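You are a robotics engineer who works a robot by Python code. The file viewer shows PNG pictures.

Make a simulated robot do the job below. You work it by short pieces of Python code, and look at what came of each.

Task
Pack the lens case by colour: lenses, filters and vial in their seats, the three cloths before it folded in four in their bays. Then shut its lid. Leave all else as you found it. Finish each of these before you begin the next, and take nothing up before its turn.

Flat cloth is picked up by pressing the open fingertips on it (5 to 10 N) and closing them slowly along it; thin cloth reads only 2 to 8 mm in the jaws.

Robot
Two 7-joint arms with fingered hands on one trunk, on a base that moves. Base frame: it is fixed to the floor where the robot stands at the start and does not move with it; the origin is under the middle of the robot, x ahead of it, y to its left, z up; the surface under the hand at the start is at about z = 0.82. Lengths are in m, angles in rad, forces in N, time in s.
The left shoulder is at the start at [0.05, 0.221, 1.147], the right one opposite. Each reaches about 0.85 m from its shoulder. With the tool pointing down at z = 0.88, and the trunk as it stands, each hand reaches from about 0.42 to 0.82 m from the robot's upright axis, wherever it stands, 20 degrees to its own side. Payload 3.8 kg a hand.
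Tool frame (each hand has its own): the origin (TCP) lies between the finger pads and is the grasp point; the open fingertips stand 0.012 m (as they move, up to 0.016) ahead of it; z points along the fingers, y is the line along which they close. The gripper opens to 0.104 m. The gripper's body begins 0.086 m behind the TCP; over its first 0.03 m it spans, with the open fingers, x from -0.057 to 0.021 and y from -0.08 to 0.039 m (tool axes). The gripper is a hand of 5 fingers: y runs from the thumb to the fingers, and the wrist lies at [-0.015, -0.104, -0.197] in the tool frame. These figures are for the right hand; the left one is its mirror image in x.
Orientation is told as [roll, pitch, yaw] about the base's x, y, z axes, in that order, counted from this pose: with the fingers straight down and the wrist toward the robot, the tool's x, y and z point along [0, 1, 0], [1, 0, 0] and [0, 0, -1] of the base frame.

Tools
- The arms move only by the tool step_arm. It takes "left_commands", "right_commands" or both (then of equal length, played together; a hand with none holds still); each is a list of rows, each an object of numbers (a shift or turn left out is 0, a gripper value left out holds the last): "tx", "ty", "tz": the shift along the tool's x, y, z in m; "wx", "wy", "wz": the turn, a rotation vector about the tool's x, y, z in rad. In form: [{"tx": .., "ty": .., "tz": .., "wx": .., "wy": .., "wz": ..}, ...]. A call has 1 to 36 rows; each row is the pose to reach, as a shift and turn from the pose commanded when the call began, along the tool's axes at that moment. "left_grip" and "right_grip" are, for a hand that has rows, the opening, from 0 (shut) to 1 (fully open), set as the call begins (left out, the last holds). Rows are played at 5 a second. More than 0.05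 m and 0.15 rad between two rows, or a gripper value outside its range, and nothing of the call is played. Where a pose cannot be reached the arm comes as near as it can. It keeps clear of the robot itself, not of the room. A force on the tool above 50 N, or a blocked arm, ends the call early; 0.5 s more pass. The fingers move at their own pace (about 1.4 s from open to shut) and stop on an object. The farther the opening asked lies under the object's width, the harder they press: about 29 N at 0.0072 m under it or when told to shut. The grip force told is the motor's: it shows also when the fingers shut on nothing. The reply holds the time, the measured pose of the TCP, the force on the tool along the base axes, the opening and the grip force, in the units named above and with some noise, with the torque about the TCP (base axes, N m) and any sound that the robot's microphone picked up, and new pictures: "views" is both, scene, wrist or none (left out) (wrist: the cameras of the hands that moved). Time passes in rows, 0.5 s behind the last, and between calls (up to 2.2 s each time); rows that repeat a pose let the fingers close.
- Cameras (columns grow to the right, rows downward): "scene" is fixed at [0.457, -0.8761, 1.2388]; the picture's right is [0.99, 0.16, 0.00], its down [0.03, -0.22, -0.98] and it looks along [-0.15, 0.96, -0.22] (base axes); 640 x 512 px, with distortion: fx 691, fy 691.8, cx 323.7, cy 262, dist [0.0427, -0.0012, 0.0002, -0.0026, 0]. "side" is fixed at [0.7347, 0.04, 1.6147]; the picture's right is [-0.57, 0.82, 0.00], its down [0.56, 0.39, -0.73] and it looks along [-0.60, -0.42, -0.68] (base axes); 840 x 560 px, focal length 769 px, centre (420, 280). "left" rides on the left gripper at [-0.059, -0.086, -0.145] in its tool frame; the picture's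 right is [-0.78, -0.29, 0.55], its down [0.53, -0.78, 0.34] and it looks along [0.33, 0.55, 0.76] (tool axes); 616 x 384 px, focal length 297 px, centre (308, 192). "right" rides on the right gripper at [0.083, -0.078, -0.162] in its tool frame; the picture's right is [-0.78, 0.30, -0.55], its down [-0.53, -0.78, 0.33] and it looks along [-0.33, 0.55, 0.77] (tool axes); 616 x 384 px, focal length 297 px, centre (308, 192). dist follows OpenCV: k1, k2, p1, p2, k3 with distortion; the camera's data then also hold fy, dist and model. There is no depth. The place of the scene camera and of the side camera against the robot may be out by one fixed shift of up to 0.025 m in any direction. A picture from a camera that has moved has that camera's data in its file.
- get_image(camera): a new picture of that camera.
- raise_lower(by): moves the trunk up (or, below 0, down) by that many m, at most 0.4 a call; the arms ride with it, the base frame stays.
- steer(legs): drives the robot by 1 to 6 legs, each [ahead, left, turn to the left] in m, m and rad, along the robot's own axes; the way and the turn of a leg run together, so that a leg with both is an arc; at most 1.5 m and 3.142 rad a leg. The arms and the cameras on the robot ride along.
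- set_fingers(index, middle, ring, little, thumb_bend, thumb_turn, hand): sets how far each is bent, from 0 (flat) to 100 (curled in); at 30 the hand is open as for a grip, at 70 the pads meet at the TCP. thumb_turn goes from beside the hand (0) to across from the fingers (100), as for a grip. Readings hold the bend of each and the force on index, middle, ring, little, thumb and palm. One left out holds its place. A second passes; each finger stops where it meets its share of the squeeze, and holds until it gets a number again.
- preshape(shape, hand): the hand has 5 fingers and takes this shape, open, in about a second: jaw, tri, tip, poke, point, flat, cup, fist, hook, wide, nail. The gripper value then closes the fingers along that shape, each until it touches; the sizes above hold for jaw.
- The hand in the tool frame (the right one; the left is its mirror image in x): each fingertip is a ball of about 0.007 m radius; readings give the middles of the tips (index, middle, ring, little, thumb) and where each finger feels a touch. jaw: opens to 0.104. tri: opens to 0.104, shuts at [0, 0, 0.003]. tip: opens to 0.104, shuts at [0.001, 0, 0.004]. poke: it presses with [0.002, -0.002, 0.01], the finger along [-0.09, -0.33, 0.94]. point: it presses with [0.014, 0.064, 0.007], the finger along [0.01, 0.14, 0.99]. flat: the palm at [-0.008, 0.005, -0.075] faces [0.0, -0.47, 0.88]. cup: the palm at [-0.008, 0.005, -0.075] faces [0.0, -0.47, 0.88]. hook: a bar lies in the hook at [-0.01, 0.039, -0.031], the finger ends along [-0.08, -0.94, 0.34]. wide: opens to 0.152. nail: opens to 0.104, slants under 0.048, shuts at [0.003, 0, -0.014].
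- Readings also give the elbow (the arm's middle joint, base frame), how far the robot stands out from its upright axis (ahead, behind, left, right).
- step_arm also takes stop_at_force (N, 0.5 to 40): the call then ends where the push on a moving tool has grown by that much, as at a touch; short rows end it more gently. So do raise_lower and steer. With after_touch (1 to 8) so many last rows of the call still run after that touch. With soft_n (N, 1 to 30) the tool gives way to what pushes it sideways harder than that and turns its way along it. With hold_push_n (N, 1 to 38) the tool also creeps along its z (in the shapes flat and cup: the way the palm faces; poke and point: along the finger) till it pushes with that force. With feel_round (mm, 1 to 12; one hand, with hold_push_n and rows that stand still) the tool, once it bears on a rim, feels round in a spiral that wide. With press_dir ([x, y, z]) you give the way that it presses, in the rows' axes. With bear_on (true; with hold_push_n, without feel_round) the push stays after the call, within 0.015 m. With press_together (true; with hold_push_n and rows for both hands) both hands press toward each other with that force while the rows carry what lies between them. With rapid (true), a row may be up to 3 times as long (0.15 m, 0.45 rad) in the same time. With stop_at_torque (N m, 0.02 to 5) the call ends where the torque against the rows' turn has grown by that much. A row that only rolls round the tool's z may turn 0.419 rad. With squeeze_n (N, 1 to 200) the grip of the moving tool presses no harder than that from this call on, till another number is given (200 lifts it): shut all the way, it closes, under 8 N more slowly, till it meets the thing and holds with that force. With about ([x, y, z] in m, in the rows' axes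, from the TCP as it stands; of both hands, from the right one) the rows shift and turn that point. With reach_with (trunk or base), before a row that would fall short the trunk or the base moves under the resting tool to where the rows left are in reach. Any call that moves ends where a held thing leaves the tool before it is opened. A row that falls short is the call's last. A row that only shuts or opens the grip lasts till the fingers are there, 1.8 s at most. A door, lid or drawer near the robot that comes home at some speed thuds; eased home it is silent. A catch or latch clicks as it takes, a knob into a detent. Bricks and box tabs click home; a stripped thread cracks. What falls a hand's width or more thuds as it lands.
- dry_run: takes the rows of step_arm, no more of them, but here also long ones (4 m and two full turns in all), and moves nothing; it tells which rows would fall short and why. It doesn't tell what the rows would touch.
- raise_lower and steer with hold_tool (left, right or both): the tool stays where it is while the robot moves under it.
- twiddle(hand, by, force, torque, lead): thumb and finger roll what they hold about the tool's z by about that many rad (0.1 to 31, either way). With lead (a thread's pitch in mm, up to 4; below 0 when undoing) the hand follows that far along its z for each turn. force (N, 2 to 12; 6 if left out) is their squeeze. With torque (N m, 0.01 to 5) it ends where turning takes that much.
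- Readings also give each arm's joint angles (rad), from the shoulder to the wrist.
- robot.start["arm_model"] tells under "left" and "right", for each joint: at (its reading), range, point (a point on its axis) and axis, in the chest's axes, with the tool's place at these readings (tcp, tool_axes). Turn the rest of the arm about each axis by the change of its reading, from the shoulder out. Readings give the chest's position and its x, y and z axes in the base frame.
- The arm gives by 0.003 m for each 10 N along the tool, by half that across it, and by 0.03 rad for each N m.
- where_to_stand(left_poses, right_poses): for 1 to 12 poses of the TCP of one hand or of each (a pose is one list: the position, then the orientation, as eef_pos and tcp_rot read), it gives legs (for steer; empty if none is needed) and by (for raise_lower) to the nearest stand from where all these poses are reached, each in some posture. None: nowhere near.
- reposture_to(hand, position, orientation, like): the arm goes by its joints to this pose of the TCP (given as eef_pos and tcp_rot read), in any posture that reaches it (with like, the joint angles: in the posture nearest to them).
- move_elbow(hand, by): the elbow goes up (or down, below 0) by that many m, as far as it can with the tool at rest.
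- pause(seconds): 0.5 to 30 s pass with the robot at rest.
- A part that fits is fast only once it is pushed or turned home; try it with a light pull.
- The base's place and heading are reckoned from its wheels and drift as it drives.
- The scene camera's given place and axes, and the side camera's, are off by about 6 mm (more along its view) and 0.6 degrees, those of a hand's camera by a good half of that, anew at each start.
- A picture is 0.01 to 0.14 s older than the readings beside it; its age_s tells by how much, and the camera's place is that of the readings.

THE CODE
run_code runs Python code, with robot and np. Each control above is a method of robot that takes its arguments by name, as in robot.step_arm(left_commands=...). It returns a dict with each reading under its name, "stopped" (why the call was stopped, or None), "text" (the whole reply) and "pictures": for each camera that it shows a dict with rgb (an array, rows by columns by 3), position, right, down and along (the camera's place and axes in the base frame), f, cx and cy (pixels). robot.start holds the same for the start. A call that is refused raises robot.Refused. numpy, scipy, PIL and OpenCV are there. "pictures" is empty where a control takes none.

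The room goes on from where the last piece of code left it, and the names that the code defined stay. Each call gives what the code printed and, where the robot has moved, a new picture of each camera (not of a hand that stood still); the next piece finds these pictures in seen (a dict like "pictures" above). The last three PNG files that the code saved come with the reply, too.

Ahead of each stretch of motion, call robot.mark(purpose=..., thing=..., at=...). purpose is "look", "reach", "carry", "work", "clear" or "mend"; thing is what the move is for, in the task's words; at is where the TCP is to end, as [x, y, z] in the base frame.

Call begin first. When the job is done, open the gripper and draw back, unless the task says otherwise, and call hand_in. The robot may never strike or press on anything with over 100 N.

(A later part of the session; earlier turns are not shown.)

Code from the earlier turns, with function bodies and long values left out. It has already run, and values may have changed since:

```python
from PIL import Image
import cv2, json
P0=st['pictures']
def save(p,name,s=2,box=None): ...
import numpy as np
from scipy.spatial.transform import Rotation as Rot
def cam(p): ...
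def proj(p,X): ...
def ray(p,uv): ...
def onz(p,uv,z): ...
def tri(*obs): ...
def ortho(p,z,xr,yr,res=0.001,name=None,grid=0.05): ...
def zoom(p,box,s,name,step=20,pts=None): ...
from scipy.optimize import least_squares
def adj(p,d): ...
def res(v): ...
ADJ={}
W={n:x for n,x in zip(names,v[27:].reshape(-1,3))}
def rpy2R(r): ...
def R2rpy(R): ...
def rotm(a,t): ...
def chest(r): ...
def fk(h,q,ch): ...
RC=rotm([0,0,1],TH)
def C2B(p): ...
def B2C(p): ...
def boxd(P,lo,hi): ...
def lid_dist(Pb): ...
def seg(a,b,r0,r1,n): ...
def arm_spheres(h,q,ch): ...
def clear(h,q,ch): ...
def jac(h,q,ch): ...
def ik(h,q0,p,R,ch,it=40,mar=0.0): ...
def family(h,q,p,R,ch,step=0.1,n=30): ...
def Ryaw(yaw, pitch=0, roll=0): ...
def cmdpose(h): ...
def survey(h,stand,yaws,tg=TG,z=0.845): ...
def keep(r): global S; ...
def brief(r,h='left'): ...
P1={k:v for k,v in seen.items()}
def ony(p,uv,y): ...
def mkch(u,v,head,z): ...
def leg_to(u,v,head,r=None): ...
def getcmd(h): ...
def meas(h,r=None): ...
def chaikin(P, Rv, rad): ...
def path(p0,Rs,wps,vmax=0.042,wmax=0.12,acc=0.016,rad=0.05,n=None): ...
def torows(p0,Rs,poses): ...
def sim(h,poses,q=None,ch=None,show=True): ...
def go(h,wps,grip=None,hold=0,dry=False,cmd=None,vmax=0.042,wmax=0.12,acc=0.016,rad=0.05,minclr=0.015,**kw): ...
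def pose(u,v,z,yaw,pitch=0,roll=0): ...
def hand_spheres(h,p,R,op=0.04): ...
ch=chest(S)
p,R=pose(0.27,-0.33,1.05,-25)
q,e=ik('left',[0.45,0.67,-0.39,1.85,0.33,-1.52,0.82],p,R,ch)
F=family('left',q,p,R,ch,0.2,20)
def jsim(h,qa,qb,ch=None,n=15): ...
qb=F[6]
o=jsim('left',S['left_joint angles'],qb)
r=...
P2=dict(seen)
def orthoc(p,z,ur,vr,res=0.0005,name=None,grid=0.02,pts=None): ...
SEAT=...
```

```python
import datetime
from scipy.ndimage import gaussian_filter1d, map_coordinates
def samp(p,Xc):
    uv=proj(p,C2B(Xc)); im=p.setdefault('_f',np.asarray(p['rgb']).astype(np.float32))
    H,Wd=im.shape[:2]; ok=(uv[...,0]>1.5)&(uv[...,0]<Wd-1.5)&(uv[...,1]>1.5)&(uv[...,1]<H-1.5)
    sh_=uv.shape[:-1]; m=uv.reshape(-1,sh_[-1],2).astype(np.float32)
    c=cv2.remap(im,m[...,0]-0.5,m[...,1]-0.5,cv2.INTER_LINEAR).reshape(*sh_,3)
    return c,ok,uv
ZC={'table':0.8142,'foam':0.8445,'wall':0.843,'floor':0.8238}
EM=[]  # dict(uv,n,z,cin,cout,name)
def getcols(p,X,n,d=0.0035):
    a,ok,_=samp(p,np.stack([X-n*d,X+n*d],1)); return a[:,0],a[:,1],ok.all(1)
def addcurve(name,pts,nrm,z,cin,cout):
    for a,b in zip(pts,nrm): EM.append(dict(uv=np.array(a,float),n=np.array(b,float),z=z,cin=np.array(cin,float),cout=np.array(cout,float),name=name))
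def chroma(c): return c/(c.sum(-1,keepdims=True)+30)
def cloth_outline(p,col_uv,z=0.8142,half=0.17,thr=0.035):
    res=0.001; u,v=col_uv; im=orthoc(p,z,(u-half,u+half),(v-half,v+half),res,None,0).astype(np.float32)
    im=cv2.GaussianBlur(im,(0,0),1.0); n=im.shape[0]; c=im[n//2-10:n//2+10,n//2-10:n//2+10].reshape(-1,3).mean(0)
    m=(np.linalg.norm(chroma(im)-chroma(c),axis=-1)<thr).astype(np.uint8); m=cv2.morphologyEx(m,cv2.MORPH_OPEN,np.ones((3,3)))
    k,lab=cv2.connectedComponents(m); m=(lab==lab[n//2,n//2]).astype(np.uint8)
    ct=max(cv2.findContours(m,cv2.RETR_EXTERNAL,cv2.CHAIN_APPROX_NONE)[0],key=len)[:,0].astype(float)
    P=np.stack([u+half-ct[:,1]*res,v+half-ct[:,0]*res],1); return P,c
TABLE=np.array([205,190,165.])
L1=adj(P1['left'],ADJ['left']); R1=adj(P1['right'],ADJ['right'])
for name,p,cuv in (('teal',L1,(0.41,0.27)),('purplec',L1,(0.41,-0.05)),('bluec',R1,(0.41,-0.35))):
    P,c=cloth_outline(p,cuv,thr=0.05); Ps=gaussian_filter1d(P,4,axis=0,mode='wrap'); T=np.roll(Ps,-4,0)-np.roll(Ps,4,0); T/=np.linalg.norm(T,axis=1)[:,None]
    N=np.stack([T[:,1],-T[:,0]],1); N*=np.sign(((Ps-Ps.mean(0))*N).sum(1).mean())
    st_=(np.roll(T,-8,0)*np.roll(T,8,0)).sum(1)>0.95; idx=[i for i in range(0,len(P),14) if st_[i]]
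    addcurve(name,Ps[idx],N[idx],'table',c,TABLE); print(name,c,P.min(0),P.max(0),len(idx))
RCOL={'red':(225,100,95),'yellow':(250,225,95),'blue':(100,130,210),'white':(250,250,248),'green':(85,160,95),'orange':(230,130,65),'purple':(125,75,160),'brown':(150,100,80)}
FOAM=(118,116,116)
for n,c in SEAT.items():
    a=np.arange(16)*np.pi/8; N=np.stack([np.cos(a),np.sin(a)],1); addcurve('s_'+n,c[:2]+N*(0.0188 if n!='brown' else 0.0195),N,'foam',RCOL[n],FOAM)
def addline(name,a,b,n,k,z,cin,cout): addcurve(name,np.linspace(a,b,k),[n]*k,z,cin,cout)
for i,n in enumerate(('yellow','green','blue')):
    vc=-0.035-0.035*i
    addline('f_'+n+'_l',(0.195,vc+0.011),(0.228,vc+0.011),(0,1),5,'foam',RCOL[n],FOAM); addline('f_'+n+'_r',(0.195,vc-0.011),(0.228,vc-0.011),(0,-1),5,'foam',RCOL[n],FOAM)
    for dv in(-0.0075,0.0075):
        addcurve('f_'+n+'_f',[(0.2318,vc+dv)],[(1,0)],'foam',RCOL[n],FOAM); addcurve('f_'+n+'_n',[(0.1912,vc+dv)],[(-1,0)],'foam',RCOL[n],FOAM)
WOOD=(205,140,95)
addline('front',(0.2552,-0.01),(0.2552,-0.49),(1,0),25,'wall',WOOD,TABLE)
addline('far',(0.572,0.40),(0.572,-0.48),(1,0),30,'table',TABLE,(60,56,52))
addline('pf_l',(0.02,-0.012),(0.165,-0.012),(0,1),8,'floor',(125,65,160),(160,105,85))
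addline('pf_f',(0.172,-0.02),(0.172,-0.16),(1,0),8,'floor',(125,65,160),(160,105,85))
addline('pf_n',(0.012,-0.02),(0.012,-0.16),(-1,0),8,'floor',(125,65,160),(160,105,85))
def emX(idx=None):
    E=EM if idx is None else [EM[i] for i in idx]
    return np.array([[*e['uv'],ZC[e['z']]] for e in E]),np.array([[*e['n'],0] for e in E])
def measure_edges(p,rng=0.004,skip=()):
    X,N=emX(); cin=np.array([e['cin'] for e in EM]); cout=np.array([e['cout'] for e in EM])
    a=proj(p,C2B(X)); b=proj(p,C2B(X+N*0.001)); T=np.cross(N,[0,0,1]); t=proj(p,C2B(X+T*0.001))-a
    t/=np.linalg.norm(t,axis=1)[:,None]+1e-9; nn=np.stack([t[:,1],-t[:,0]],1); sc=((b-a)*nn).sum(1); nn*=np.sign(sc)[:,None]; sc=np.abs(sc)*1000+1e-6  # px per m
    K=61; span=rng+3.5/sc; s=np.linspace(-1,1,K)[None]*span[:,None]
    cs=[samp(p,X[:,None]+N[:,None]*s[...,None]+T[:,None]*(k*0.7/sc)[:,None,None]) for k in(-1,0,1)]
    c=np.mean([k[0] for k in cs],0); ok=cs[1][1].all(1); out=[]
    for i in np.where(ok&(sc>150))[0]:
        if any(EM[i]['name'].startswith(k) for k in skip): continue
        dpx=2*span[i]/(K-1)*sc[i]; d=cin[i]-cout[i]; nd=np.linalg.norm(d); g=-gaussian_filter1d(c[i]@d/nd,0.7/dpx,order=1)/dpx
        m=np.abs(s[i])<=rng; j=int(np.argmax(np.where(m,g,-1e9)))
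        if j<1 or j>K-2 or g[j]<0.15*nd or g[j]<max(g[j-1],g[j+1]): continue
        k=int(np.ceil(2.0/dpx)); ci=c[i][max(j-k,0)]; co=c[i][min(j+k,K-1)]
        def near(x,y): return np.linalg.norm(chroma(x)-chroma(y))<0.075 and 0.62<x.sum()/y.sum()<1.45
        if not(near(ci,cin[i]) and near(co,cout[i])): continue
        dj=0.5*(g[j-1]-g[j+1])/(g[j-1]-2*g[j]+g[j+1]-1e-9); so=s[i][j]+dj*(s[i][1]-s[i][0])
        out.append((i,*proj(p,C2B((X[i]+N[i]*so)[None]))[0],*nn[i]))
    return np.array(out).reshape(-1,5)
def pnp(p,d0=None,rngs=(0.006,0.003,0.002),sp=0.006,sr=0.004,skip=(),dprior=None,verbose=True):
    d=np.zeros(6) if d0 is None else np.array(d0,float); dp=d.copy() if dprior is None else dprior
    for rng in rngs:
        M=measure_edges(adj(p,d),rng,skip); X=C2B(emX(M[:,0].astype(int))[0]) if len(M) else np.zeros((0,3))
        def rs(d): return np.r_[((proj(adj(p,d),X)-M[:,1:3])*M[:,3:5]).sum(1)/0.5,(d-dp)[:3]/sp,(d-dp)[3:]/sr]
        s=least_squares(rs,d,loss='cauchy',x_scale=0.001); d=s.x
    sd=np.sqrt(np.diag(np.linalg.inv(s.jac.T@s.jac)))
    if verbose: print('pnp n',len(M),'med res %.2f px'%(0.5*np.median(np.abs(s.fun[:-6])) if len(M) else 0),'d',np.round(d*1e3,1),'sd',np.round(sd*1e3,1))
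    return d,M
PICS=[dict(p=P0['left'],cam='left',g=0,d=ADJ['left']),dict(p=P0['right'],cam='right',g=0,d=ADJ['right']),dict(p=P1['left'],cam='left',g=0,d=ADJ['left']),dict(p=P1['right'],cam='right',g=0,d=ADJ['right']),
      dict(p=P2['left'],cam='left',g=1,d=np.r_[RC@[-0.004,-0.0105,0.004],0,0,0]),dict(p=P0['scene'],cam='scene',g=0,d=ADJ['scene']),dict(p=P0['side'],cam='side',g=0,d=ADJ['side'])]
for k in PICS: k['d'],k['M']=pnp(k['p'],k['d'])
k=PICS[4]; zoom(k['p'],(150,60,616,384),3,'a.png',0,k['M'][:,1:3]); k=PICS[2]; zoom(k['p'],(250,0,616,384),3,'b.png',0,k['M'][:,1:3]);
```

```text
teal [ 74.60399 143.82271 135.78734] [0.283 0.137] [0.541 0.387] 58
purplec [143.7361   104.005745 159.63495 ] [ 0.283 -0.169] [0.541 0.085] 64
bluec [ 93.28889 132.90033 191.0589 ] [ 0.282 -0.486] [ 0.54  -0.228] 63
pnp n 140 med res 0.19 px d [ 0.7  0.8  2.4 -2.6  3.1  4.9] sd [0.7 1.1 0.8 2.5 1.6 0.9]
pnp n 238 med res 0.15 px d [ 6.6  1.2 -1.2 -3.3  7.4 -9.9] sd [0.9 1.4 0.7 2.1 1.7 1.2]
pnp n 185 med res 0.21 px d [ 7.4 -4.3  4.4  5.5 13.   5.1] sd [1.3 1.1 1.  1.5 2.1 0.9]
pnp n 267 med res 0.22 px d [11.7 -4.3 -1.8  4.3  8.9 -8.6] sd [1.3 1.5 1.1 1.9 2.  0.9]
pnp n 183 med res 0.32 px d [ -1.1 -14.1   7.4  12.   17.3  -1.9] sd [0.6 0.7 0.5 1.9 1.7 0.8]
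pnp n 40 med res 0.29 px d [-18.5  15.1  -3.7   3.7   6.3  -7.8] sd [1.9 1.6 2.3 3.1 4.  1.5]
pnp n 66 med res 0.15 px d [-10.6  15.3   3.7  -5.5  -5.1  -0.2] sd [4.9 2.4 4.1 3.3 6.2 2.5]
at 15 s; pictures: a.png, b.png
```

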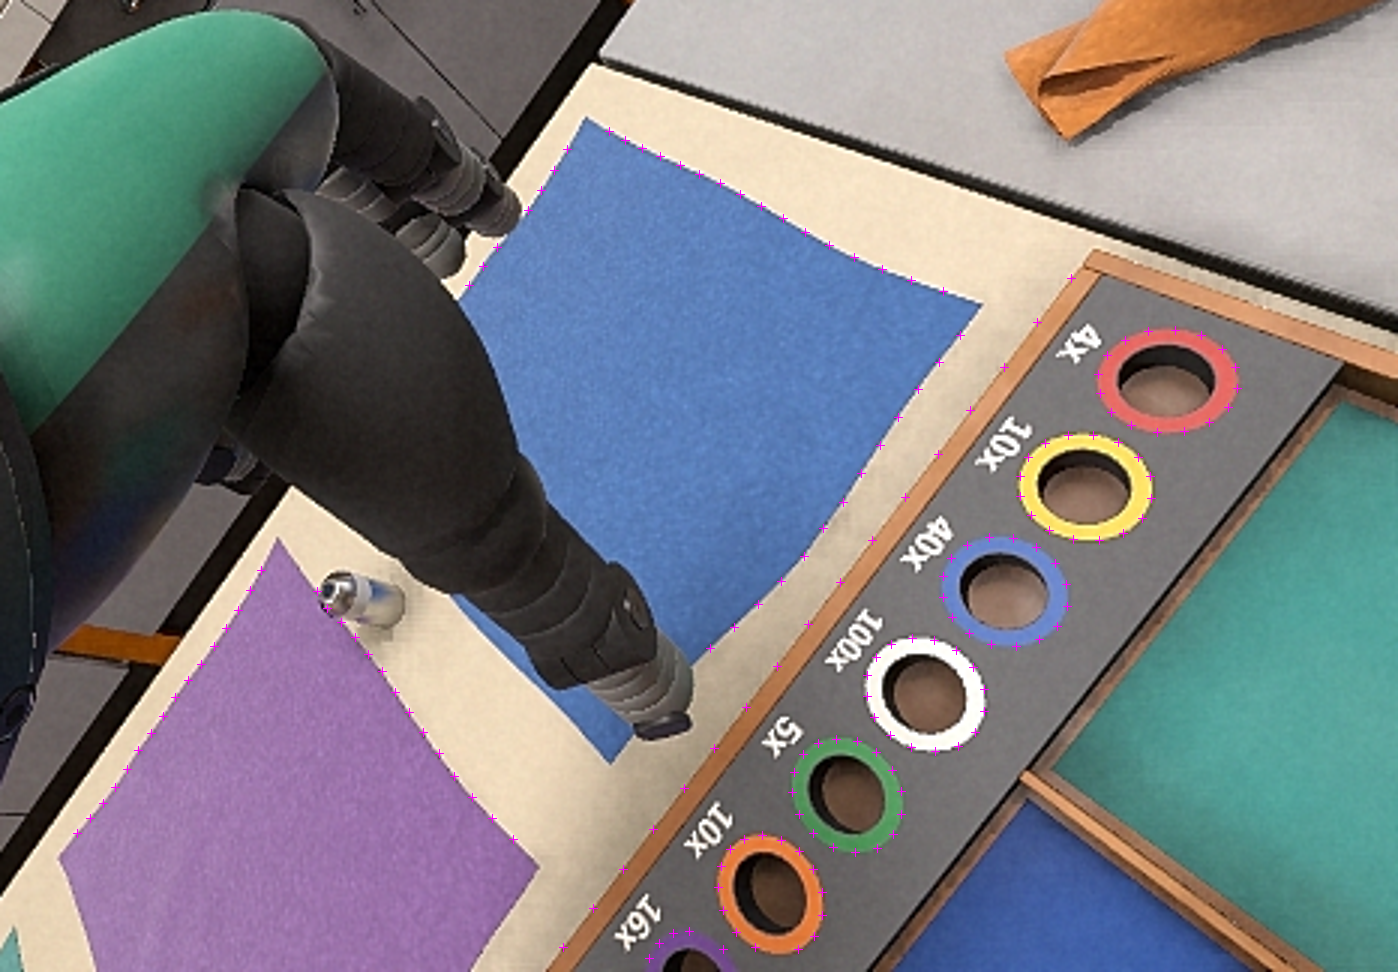

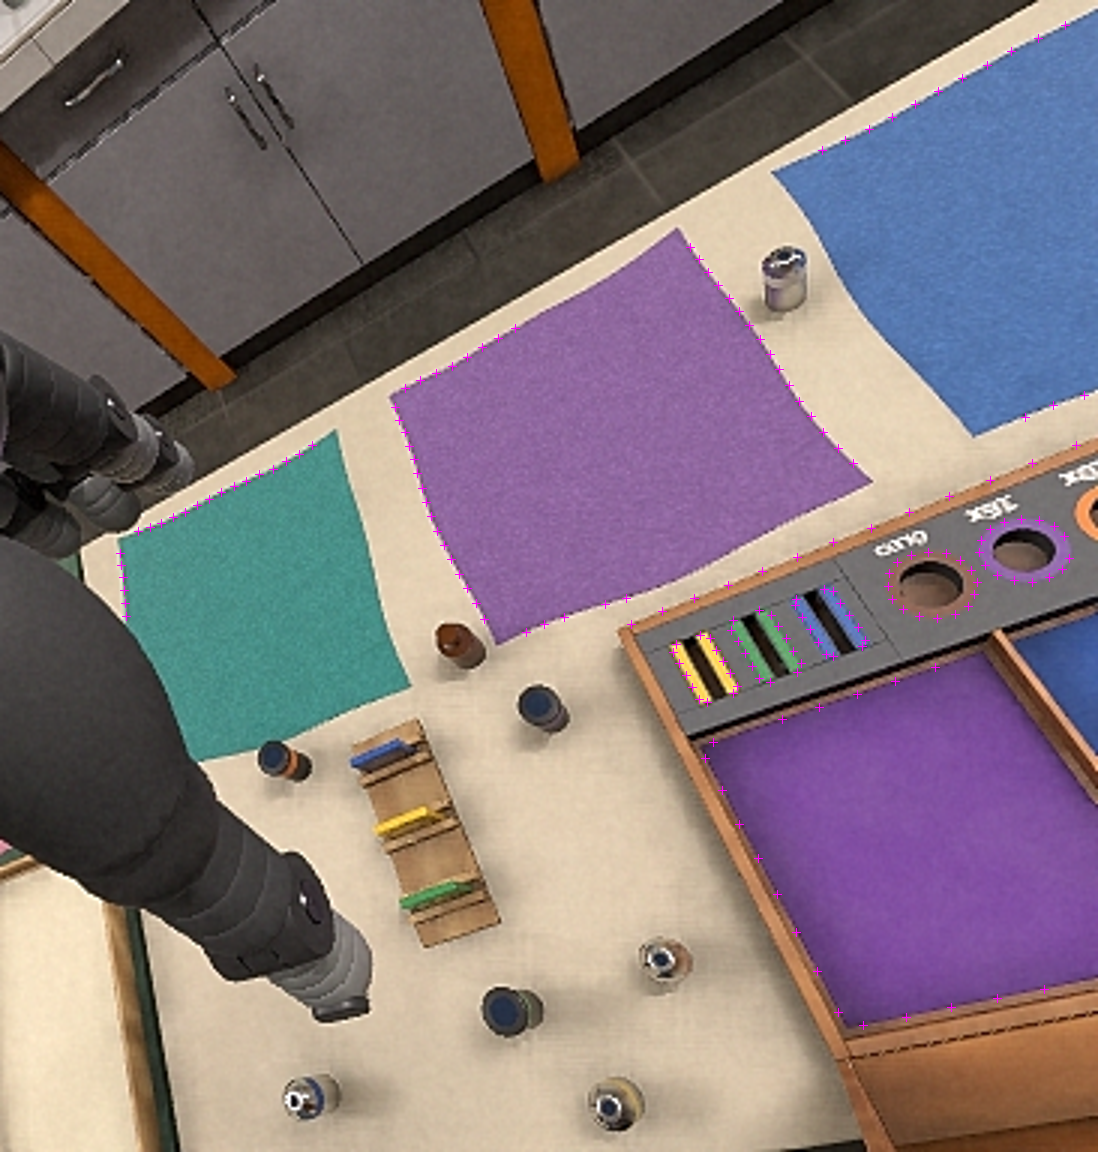

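```python
def BA(iters=3,rng=0.003,verbose=True,fixmodel=False):
    global GP
    for it in range(iters):
        for k in PICS:
            if not k.get('frozen'): k['M']=measure_edges(adj(k['p'],k['d']),rng,k.get('skip',()))
        cols={}
        def col(n): return cols.setdefault(n,len(cols))
        X,N=emX(); dep=[]
        cen={}
        for i,e in enumerate(EM): cen.setdefault(e['name'],[]).append(e['uv'])
        cen={n:np.mean(v,0) for n,v in cen.items()}
        for i,e in enumerate(EM):
            n=e['name']; d=[]
            if n in('teal','purplec','bluec'): d=[(col(('pt',i)),1.)]
            elif n.startswith('s_'): d=[(col((n,'u')),e['n'][0]),(col((n,'v')),e['n'][1]),(col((n,'r')),1.)]
            else: d=[(col((n,'o')),1.),(col((n,'t')),float(np.cross(e['n'],e['uv']-cen[n]))/0.3)]
            dep.append(d)
        for z in ZC: col(('z',z))
        nm=len(cols)
        for j,k in enumerate(PICS):
            for a in range(6): col(('own',j,a)); col(('mount',k['cam'],a))
            for a in range(3): col(('odo',k['g'],a))
        for a in range(3): col(('sh',a))
        n=len(cols); A=[];b=[];Ts=[]
        for j,k in enumerate(PICS):
            T=np.zeros((6,n)); c,Rc=cam(k['p'])
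            for a in range(6): T[a,cols[('own',j,a)]]=1
            if k['cam'] in('left','right'):
                for a in range(3): T[:3,cols[('mount',k['cam'],a)]]=Rc[a]; T[3:,cols[('mount',k['cam'],a+3)]]=Rc[a]
                if k['g']>0:
                    T[0,cols[('odo',k['g'],0)]]=1;T[1,cols[('odo',k['g'],1)]]=1
                    T[:3,cols[('odo',k['g'],2)]]=np.cross([0,0,1],c-np.array([0.1,-0.1,0]));T[5,cols[('odo',k['g'],2)]]=1
            else:
                for a in range(3): T[a,cols[('sh',a)]]=1
            Ts.append(T); M=k['M']; idx=M[:,0].astype(int)
            f=lambda d,XX:((proj(adj(k['p'],d),C2B(XX))-M[:,1:3])*M[:,3:5]).sum(1)
            r0=f(k['d'],X[idx]); Jd=np.array([(f(k['d']+np.eye(6)[a]*1e-5,X[idx])-r0)/1e-5 for a in range(6)]).T
            Jn=(f(k['d'],X[idx]+N[idx]*1e-5)-r0)/1e-5; Jz=(f(k['d'],X[idx]+[0,0,1e-5])-r0)/1e-5
            J=Jd@T
            for m,i in enumerate(idx):
                for c_,w in dep[i]: J[m,c_]+=Jn[m]*w
                J[m,cols[('z',EM[i]['z'])]]+=Jz[m]
            A.append(J); b.append(-(r0-Jd@k['d']))
        A=np.vstack(A); b=np.concatenate(b); pr=np.zeros(n)
        for key,c_ in cols.items():
            if key[0]=='own': fx=PICS[key[1]]['cam'] in('scene','side'); pr[c_]=(0.005 if fx else 0.002) if key[2]<3 else (0.008 if fx else 0.003)
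            elif key[0]=='mount': pr[c_]=0.003 if key[2]<3 else 0.005
            elif key[0]=='odo': pr[c_]=0.015 if key[2]<2 else 0.02
            elif key[0]=='sh': pr[c_]=0.015
            else: pr[c_]=1e-6 if fixmodel else 0.004
        w=np.ones(len(b))
        for _ in range(5):
            Aw=A*(w/0.35)[:,None]; x=np.linalg.solve(Aw.T@Aw+np.diag(1/pr**2),Aw.T@(b*w/0.35)); r=A@x-b; w=1/np.sqrt(1+(r/0.4)**2)
        for i,e in enumerate(EM): 
            n_=e['name']
            if n_.startswith('s_'): e['uv']=e['uv']+np.array([x[cols[(n_,'u')]],x[cols[(n_,'v')]]])+e['n']*x[cols[(n_,'r')]]
            else: e['uv']=e['uv']+e['n']*sum(x[c_]*w_ for c_,w_ in dep[i])
        for z in ZC: ZC[z]+=x[cols[('z',z)]]
        for T,k in zip(Ts,PICS): k['d']=T@x
        GP={k:x[c_] for k,c_ in cols.items() if k[0] in('mount','odo','own','sh')}
    if verbose:
        print('n',len(b),'med',np.median(np.abs(r)).round(3),{k:round(v,4) for k,v in ZC.items()})
        for c_ in('left','right'): print('mount',c_,np.round([GP[('mount',c_,a)]*1e3 for a in range(6)],1))
        for g in sorted({k['g'] for k in PICS}-{0}): print('odo',g,np.round([GP[('odo',g,a)]*1e3 for a in range(3)],1))
        for j,k in enumerate(PICS): print(k['cam'],len(k['M']),'own',np.round([GP[('own',j,a)]*1e3 for a in range(6)],1))
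    for n_ in SEAT:
        P=np.array([e['uv'] for e in EM if e['name']=='s_'+n_]); SEAT[n_]=np.r_[P.mean(0),ZC['foam']]
        if verbose: print(n_,np.round(SEAT[n_][:2],4),'r %.4f'%np.linalg.norm(P-P.mean(0),axis=1).mean(),end='; ')
for k,d in zip(PICS,[ADJ['left'],ADJ['right'],ADJ['left'],ADJ['right'],PICS[4]['d'],ADJ['scene'],ADJ['side']]): k['d']=d.copy()
BA(2,0.006,False); BA(3,0.003)
k=PICS[4]; zoom(k['p'],(150,60,616,384),3,'a.png',0,k['M'][:,1:3]);
```

```text
n 1354 med 0.066 {'table': np.float64(0.8163), 'foam': np.float64(0.8462), 'wall': np.float64(0.8437), 'floor': np.float64(0.8255)}
mount left [-0.8 -0.7 -4.2 -1.7 -1.6 -4.1]
mount right [-2.9 -1.4  3.9 -2.4  6.5  3.7]
odo 1 [ -1.3  -2.  -10.5]
left 191 own [-0.5 -0.3  0.3  1.9 -0.1  1.8]
right 286 own [-0.1  0.4 -1.4 -1.  -0.9 -1.2]
left 248 own [-0.2 -0.2  1.1  1.1  1.2 -0. ]
right 322 own [ 1.1  0.4 -0.4 -0.3 -0.1 -1.1]
left 198 own [-0.  -0.   0.4 -3.5  0.5 -0.2]
scene 41 own [-3.4  0.7 -0.5  2.   6.2  1.2]
side 68 own [ 2.3  0.6  0.6 -2.1  2.3  2.9]
red [ 0.2116 -0.4665] r 0.0186; yellow [ 0.2115 -0.4224] r 0.0186; blue [ 0.2115 -0.3783] r 0.0185; white [ 0.2114 -0.3342] r 0.0186; green [ 0.2113 -0.2901] r 0.0182; orange [ 0.2113 -0.2458] r 0.0181; purple [ 0.211  -0.2019] r 0.0182; brown [ 0.211  -0.1577] r 0.0195;
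at 15 s; pictures: a.png
```

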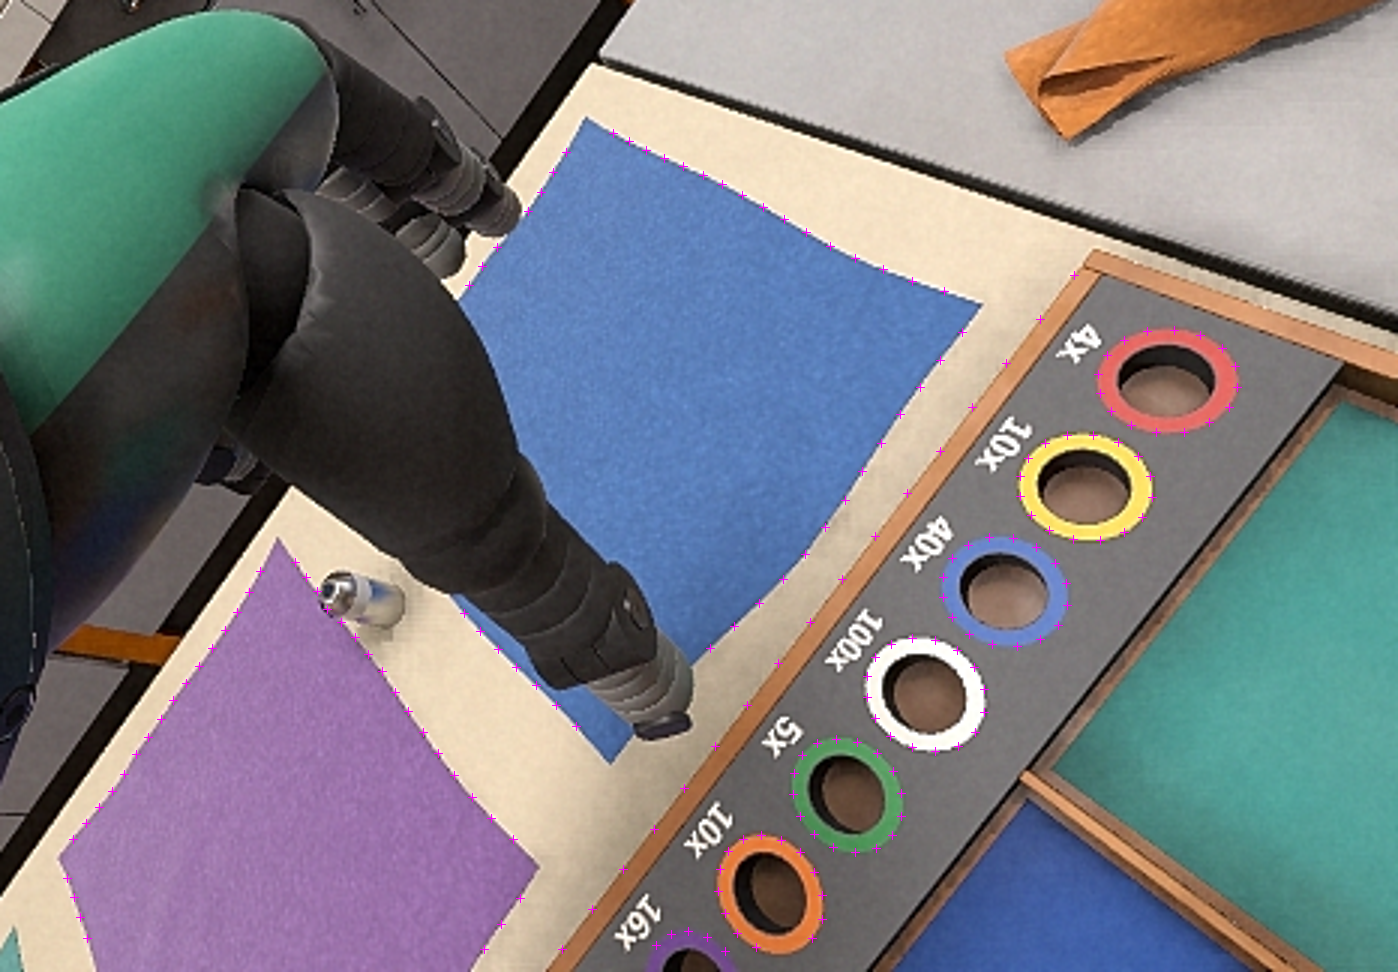

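```python
def Q(k): return adj(k['p'],k['d'])
ITEM={n:B2C(W[n])+[0,0,0.002] for n in('red','yellow','blue','white','green','purple')}
ITEM['orange']=B2C(tri((Q(PICS[5]),(597.8,366.2)),(Q(PICS[2]),(250+273/3,760/3)))[0]); ITEM['brown']=np.array([0.289,0.104,0.868])
def tiles(items,pics,name,half=14,s=6,draw=None):
    rows=[]
    for k in pics:
        p=Q(k) if 'p' in k else k; row=[]
        for n,X in items.items():
            uv=proj(p,C2B(X)[None])[0]; c=np.round(uv).astype(int)
            if not(-5<uv[0]<p['rgb'].shape[1]+5 and -5<uv[1]<p['rgb'].shape[0]+5): row.append(np.zeros((2*half*s,2*half*s,3),np.uint8)); continue
            im=zoom(p,(c[0]-half,c[1]-half,c[0]+half,c[1]+half),s,None,0,draw(p,n) if draw else uv); cv2.putText(im,'%d,%d'%(c[0]-half,c[1]-half),(2,12),0,0.4,(255,0,0),1); row.append(im)
        rows.append(np.hstack(row))
    Image.fromarray(np.vstack(rows)).save(name)
tiles(ITEM,[PICS[i] for i in(0,2,1,3,4,5)],'a.png',14,7); print(ITEM)
```

```text
{'red': array([0.06288231, 0.05752456, 0.85560367]), 'yellow': array([-3.81870124e-04,  1.14700423e-01,  8.59196146e-01]), 'blue': array([0.0344968 , 0.30316307, 0.86263589]), 'white': array([ 0.43692805, -0.19517193,  0.86983518]), 'green': array([0.05591181, 0.15004658, 0.8672054 ]), 'purple': array([0.22388575, 0.0632728 , 0.85574003]), 'orange': array([0.2538971 , 0.2553813 , 0.86090508]), 'brown': array([0.289, 0.104, 0.868])}
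at 15 s; pictures: a.png
```

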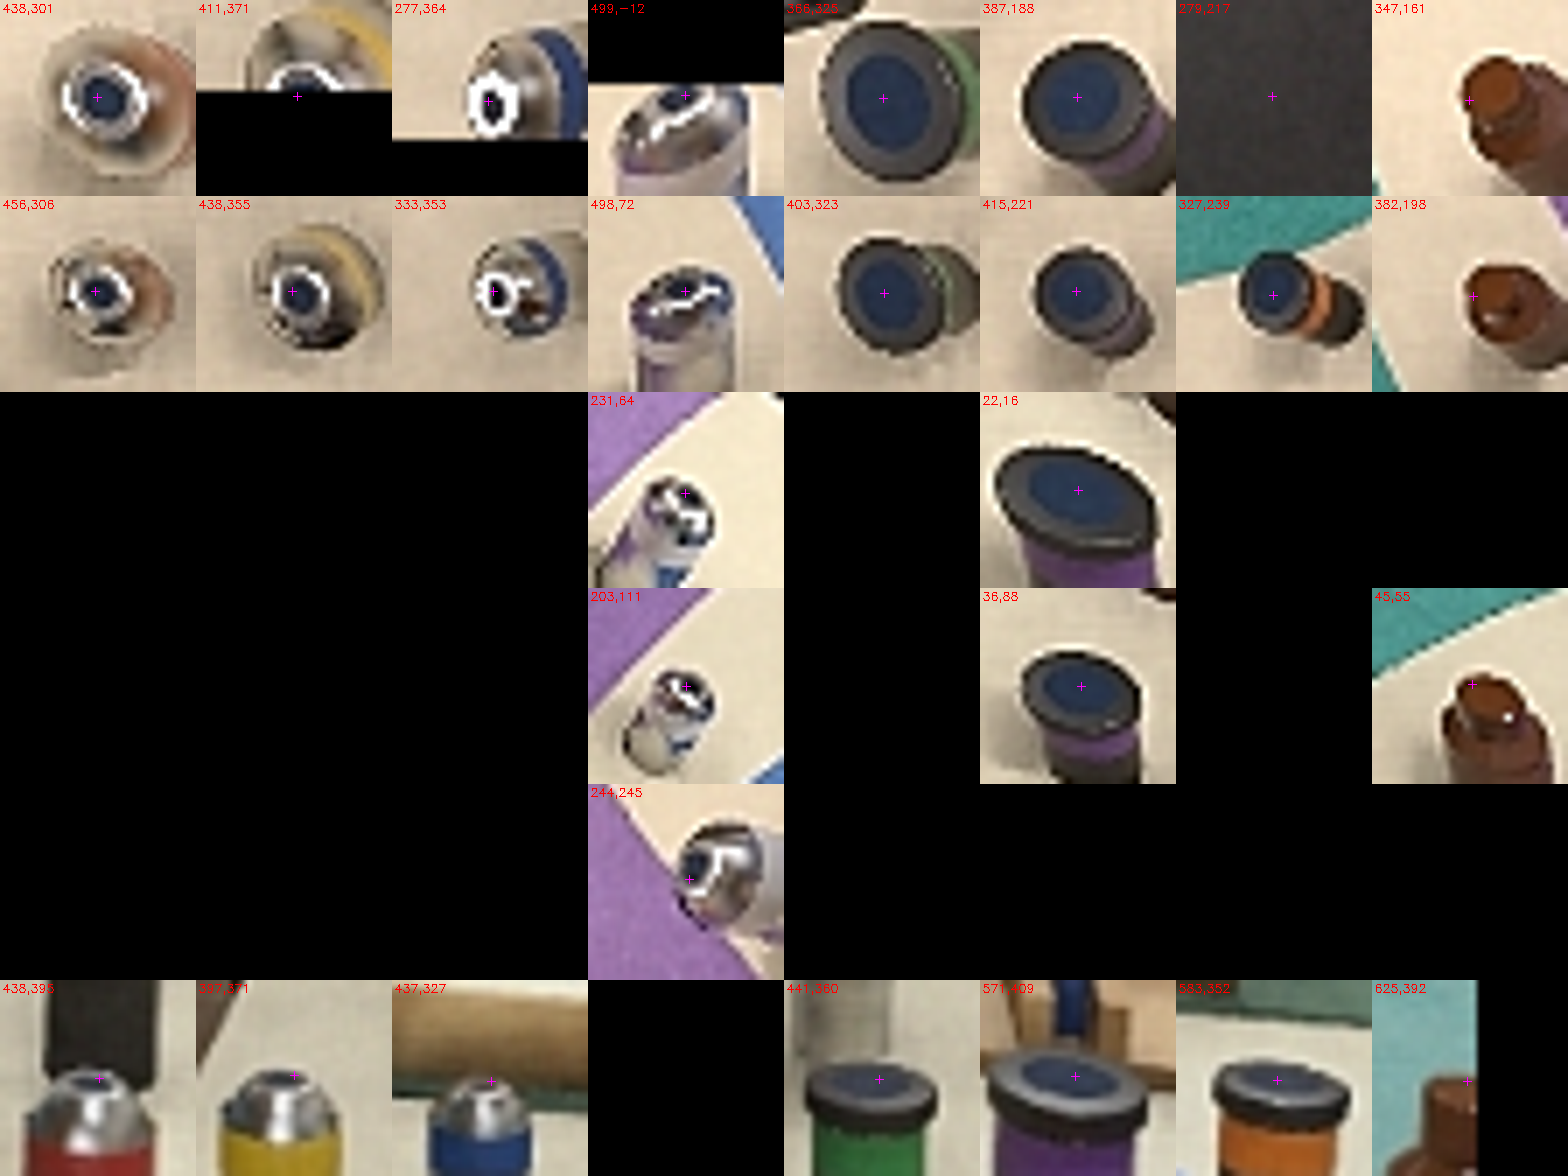

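```python
TOP={'red':{0:(452.9,315),2:(470.9,319.7),5:(451,409)},'yellow':{2:(453,369.3),5:(409.1,384.9)},'blue':{0:(291.3,378.9),2:(347.7,367.3),5:(449.9,341.4)},
'white':{0:(512,2),2:(511.1,85.1),1:(244.4,78.7),3:(216.7,125),4:(259.1,257.3)},'green':{0:(381.1,339.7),2:(417.9,337.3),5:(453.4,374.1)},
'purple':{0:(401.3,201.7),2:(428.9,234.7),1:(35.7,30.4),3:(50,102.4),5:(583.6,422.7)},'orange':{2:(341.3,252.9),5:(598,366.1)},'brown':{0:(364.4,172.9),2:(399.4,211.3),3:(61.3,69.7)}}
def retri():
    for n,o in TOP.items():
        X,e=tri(*[(Q(PICS[i]),uv) for i,uv in o.items()]); ITEM[n]=B2C(X); print(n,np.round(ITEM[n],4),'h %.4f'%(X[2]-ZC['table']+0.001),np.round(np.array(e)*1e3,1))
retri()
# told frame -> world (case frame) correction of the hand, from a located picture
def mount(cam='left'): return np.array([GP[('mount',cam,a)] for a in range(6)])
def handfix(p,d,h='left',r=None):
    "returns true tool pose (base-world) given the located camera"
    c,Rc=cam(p); m=mount(h); cm=c+Rc.T@m[:3]; dr=Rot.from_rotvec(d[3:])*Rot.from_rotvec(Rc.T@m[3:]).inv()
    pt,Rt=meas(h,r); return c+d[:3]+dr.apply(pt-cm), dr.as_matrix()@Rt
pt,Rt=handfix(PICS[4]['p'],PICS[4]['d']); OFF=B2C(pt)-B2C(meas('left')[0]); print('true-told',OFF,Rot.from_matrix(Rt@meas('left')[1].T).as_rotvec())
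w=ITEM['white']
go('left',[pose(w[0]-OFF[0],w[1]-OFF[1],0.905,-10)],dry=True);
```

```text
red [0.0621 0.056  0.8562] h 0.0409 [0.5 0.4 0.4]
yellow [-0.0023  0.1133  0.8589] h 0.0435 [0.4 0.4]
blue [0.0332 0.3026 0.8626] h 0.0473 [0.6 0.4 0.6]
white [ 0.4395 -0.195   0.8669] h 0.0516 [0.5 1.  0.9 1.3 1. ]
green [0.0548 0.1491 0.8674] h 0.0520 [0.2 0.3 0.3]
purple [0.2231 0.0628 0.8559] h 0.0405 [0.6 0.5 0.2 0.5 0.3]
orange [0.2542 0.254  0.8616] h 0.0463 [0.5 0.5]
brown [0.2854 0.0957 0.8758] h 0.0604 [0.5 0.4 0.5]
true-told [-0.00365773 -0.00870992  0.00033804] [-0.00345813  0.00043738 -0.01068522]
sim: n 9 min clr 0.157 (sph 0) row 8 max err 0.0000 q end [ 1.08  1.07 -1.6   1.18  0.81 -0.69  1.25] elbow end [0.152 0.059 1.266]
every row is in reach
at 15 s; pictures: scene, side
```

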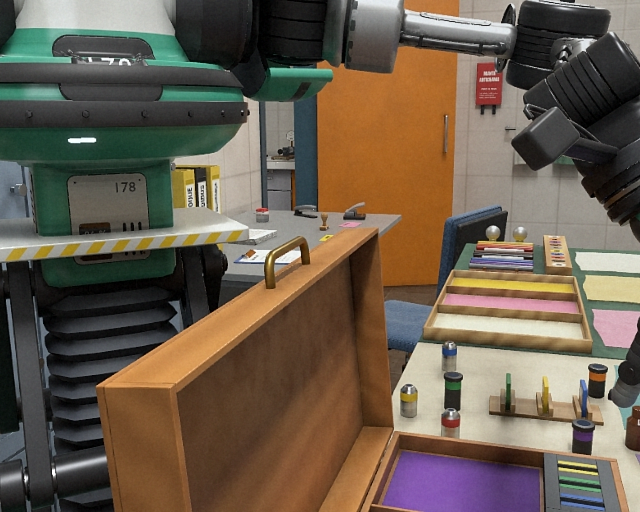

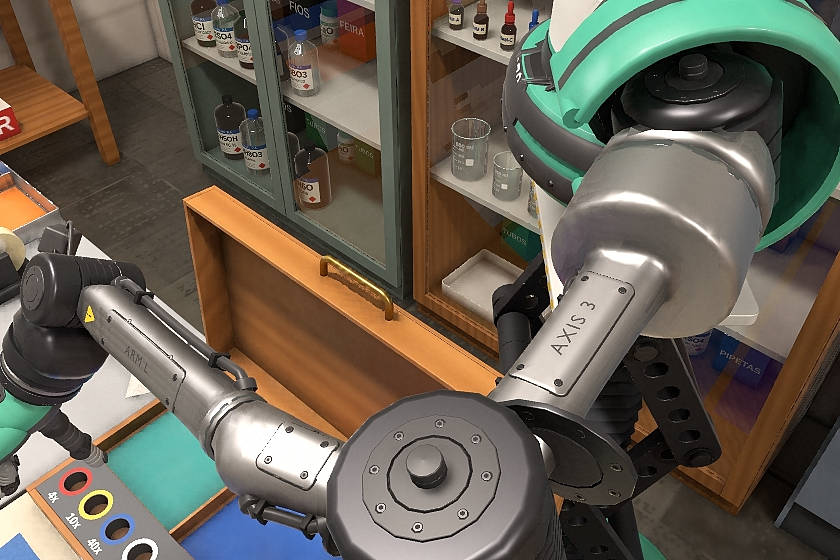

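```python
robot.mark(purpose='reach',thing='white 100x lens',at=list(map(float,C2B([w[0]-OFF[0],w[1]-OFF[1],0.852]))))
r=go('left',[pose(w[0]-OFF[0],w[1]-OFF[1],0.895,-20)],grip=0.44)
print(r['left_fingertips'])
def grab(c='left',n=3):
    ps=[robot.get_image(camera=c) for i in range(n)]
    ps=[p['pictures'][c] if 'pictures' in p else p for p in ps]
    p=dict(ps[-1]); p['rgb']=np.mean([np.asarray(k['rgb'],float) for k in ps],0).round().astype(np.uint8)
    for k in('position','right','down','along'): p[k]=np.mean([x[k] for x in ps],0)
    return p
g=robot.get_image(camera='left'); print(g.keys(), g.get('t'))
```

```text
t 16.9 stop None | uvz [ 0.4441 -0.1863  0.895 ] rot [-0.002, -0.002, -0.482] F [-0.1, 0.0, 0.3] w 0.0441 g 0.0
   q [1.066, 1.082, -1.616, 1.134, 0.916, -0.536, 1.016] elbow [0.152 0.063 1.264] lid clr 0.156(0) chest [0.0791, -0.1398, 1.3449]
   sim q [ 1.069  1.078 -1.624  1.133  0.913 -0.538  1.025] rows 9
[[-0.0096, 0.029, 0.0039], [0.0092, 0.0297, 0.0031], [0.0254, -0.007, -0.0547], [0.0352, -0.0081, -0.0617], [0.0001, -0.0301, 0.0031]]
dict_keys(['stopped', 'text', 'taken', 'pictures']) None
at 17 s; pictures: scene, left, side
```

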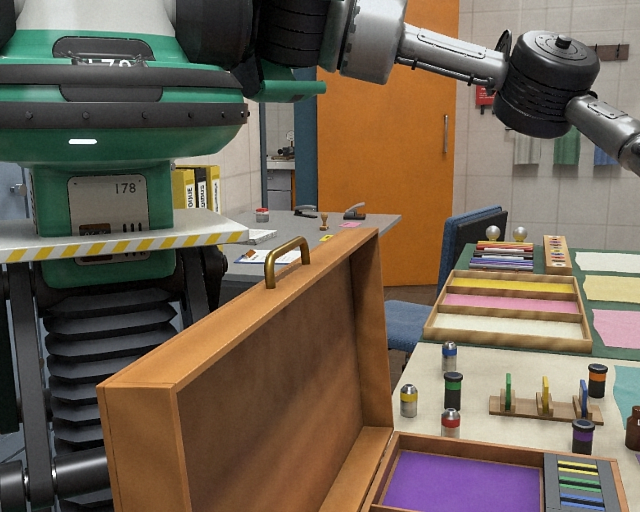

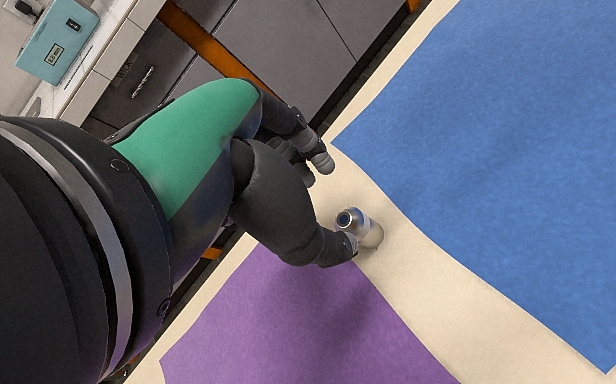

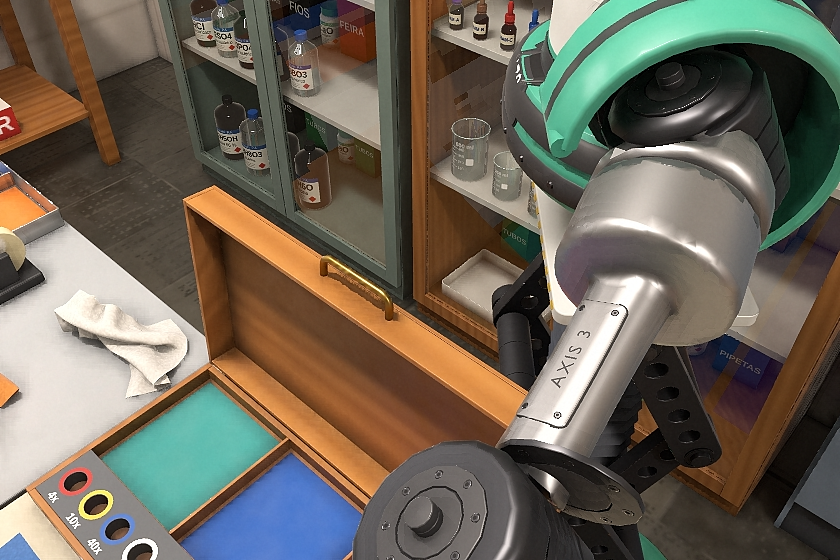

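```python
GRP=1
def dguess(p,g=None,camn='left'):
    g=GRP if g is None else g
    c,Rc=cam(p); m=mount(camn); d=np.r_[Rc.T@m[:3],Rc.T@m[3:]]
    if ('odo',g,0) in GP:
        o=[GP[('odo',g,a)] for a in range(3)]; d[:3]+=np.array([o[0],o[1],0])+o[2]*np.cross([0,0,1],c-np.array([0.1,-0.1,0])); d[5]+=o[2]
    return d
SKIP=[]
def look(add=True,h='left',sp=0.003,sr=0.003,rngs=(0.005,0.003,0.002)):
    global OFF,K
    p=grab(h); d,M=pnp(p,dguess(p,None,h),rngs,sp=sp,sr=sr,skip=tuple(SKIP))
    K=dict(p=p,cam=h,g=GRP,d=d,M=M,S=S,skip=tuple(SKIP))
    if add: PICS.append(K)
    pt,Rt=handfix(p,d,h); K['tool']=(pt,Rt); OFF=B2C(pt)-B2C(meas(h)[0])
    print('true tcp',np.round(B2C(pt),4),'true-told',np.round(OFF*1e3,1),'tool z in case',np.round(RC.T@Rt[:,2],4))
    return K
def circ(c,r,n=24): 
    a=np.arange(n)*2*np.pi/n; return np.asarray(c)+r*np.stack([np.cos(a),np.sin(a),0*a],1)
def ballpts(p,X,r,n=12):
    c,d=ray(p,proj(p,X[None])[0]); a=np.cross(d,[0,0,1.]); a/=np.linalg.norm(a); b=np.cross(d,a); t=np.arange(n)*2*np.pi/n
    return proj(p,X+r*(np.cos(t)[:,None]*a+np.sin(t)[:,None]*b))
K=look(); BA(2,0.002); pt,Rt=handfix(K['p'],K['d']); print(B2C(pt))
q=Q(K); tips=np.array(S['left_fingertips'])@Rt.T+pt; w=ITEM['white']; ZT=ZC['table']-0.001
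pts=np.vstack([ballpts(q,tips[i],0.007) for i in(0,1,4)]+[proj(q,C2B(circ([w[0],w[1],ZT],0.012))),proj(q,C2B(w)[None])])
zoom(q,(280,130,410,280),9,'a.png',10,pts);
```

```text
pnp n 49 med res 0.05 px d [ -4.9 -11.    3.7  -4.4  -0.1  -7.5] sd [0.9 0.4 0.6 1.5 2.6 1.1]
true tcp [ 0.4428 -0.1992  0.8948] true-told [ -1.3 -12.9  -0.2] tool z in case [ 0.0012 -0.0061 -1.    ]
n 1410 med 0.062 {'table': np.float64(0.8163), 'foam': np.float64(0.8462), 'wall': np.float64(0.8438), 'floor': np.float64(0.8255)}
mount left [-0.7 -0.6 -4.4 -1.5 -1.4 -5.1]
mount right [-2.7 -1.3  3.8 -2.2  6.4  3.4]
odo 1 [ -0.4  -2.7 -11.6]
left 191 own [-0.5 -0.2  0.3  2.5  0.2  1.7]
right 287 own [-0.1  0.4 -1.4 -1.  -0.9 -1.1]
left 250 own [-0.2 -0.2  1.1  1.9  1.4 -0.1]
right 325 own [ 1.1  0.3 -0.3 -0.3 -0.1 -1. ]
left 199 own [-0.3  1.   0.4 -2.7  0.1  0.8]
scene 41 own [-3.2  0.6 -0.5  1.9  6.3  1.6]
side 68 own [ 2.1  0.6  0.6 -2.1  2.2  3.3]
left 49 own [ 0.3 -1.  -0.1 -2.5  0.5 -0.5]
red [ 0.2117 -0.4667] r 0.0186; yellow [ 0.2116 -0.4226] r 0.0186; blue [ 0.2115 -0.3785] r 0.0186; white [ 0.2115 -0.3344] r 0.0186; green [ 0.2113 -0.2902] r 0.0182; orange [ 0.2112 -0.246 ] r 0.0181; purple [ 0.211 -0.202] r 0.0182; brown [ 0.211  -0.1579] r 0.0195; [ 0.44317036 -0.19913009  0.89480903]
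at 17 s; pictures: a.png
```

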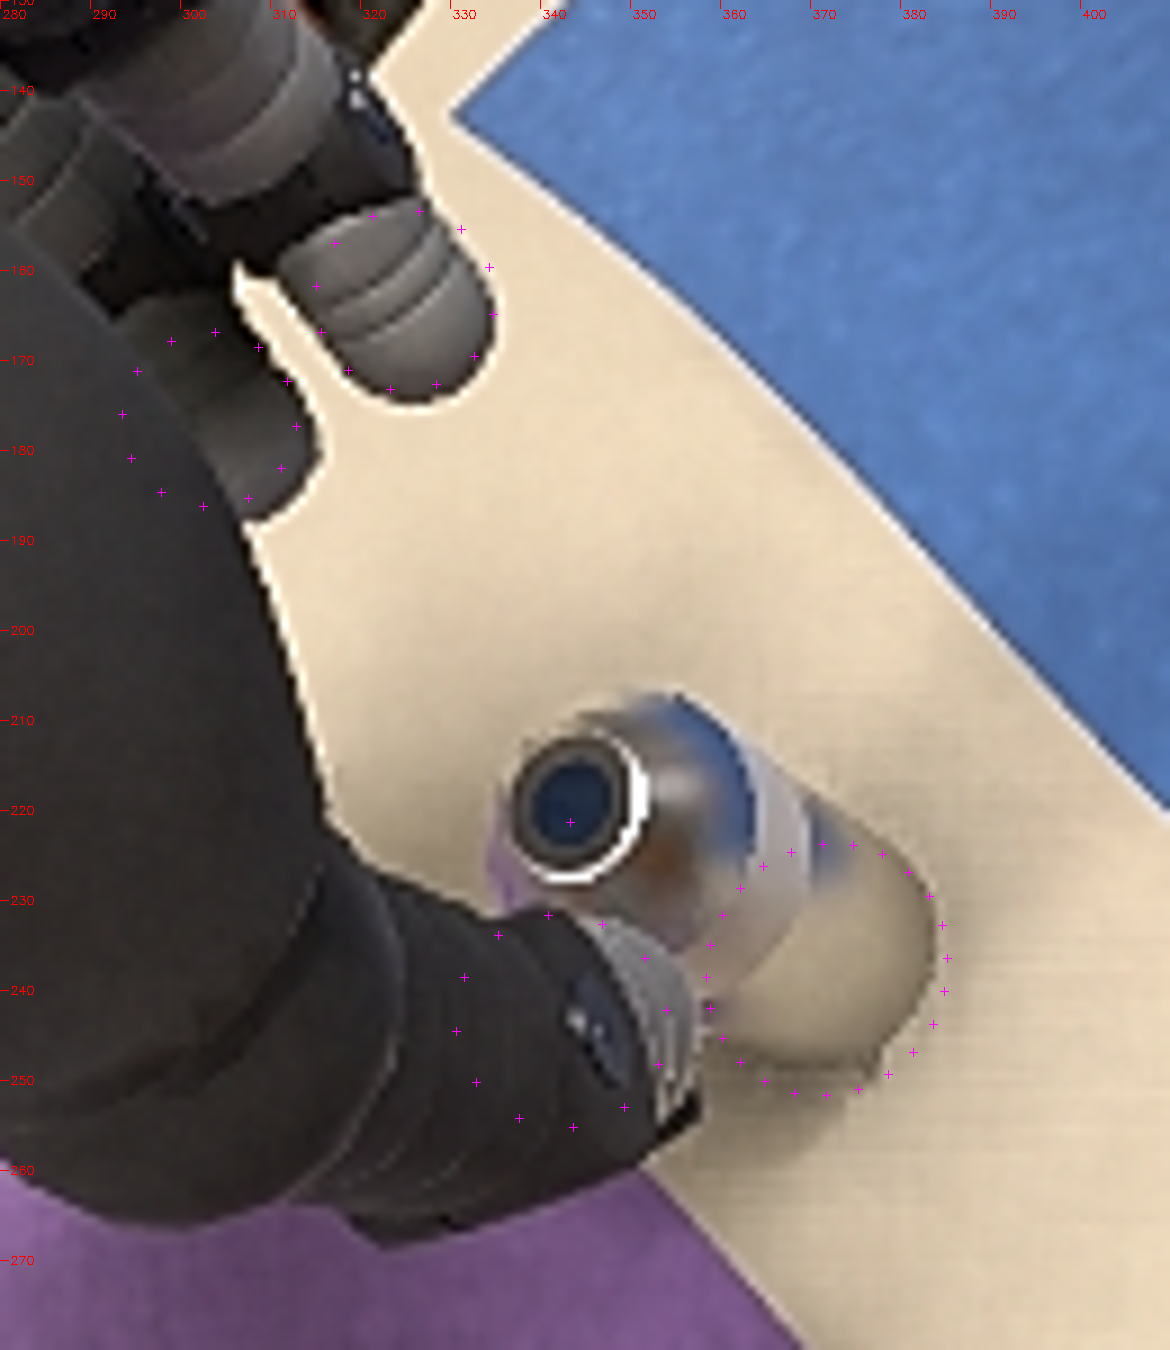

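```python
def triw(o):
    X0=tri(*[(Q(PICS[i]),uv) for i,uv in o.items()])[0]
    s=least_squares(lambda X:np.concatenate([proj(Q(PICS[i]),X[None])[0]-uv for i,uv in o.items()]),X0,x_scale=0.001); return B2C(s.x),np.round(s.fun,1)
TOP['white'][len(PICS)-1]=(343.7,219.2); ITEM['white'],e=triw(TOP['white']); print(ITEM['white'],e)
K['tool']=handfix(K['p'],K['d'])
def rel(K,Pc,Rw=None,h='left'):
    "told pose that puts the true TCP at Pc (case frame), given the located picture K"
    pt,Rt=K['tool']; pm,Rm=meas(h,K['S']); dR=Rm@Rt.T
    return pm+dR@(C2B(Pc)-pt),(Rm if Rw is None else dR@Rw)
w=ITEM['white']; Rw=Ryaw(np.radians(-20)); 
pg=np.array([w[0],w[1],ZT+0.037])-RC.T@Rw@np.array([0,0.0005,0])
r=go('left',[rel(K,pg+[0,0,0.028],Rw),rel(K,pg,Rw)],rad=0.01,acc=0.012,squeeze_n=15)
K=look(); q=Q(K); pt,Rt=K['tool']; tips=np.array(S['left_fingertips'])@Rt.T+pt
pts=np.vstack([ballpts(q,tips[i],0.007) for i in(0,1,4)]+[proj(q,C2B(circ([w[0],w[1],ZT],0.012))),proj(q,C2B(w)[None])])
zoom(q,(280,130,410,280),9,'a.png',10,pts); print('lens in tool',(C2B(w)-pt)@Rt)
```

```text
[ 0.44076444 -0.19577279  0.8660701 ] [-0.1  0.1  0.1  0.2  0.8  0.2  0.9  0.1  0.  -0.1 -0.2  0.5]
t 18.2 stop None | uvz [ 0.4411 -0.183   0.8525] rot [-0.002, 0.002, -0.464] F [0.1, -0.2, -0.1] w 0.0441 g 0.1
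   q [0.986, 0.993, -1.611, 1.004, 0.881, -0.464, 1.066] elbow [0.147 0.044 1.241] lid clr 0.156(0) chest [0.0791, -0.1398, 1.3449]
   sim q [ 0.997  0.99  -1.63   1.     0.884 -0.46   1.069] rows 4
pnp n 36 med res 0.05 px d [ -4.6 -11.3   4.1  -4.7  -0.3  -7.4] sd [0.8 0.3 0.5 1.3 2.5 1. ]
true tcp [ 0.4403 -0.196   0.8527] true-told [ -0.7 -13.    0.2] tool z in case [-0.0025 -0.0042 -1.    ]
lens in tool [ 0.00024799  0.00032058 -0.01338806]
at 18 s; pictures: scene, left, side, a.png
```

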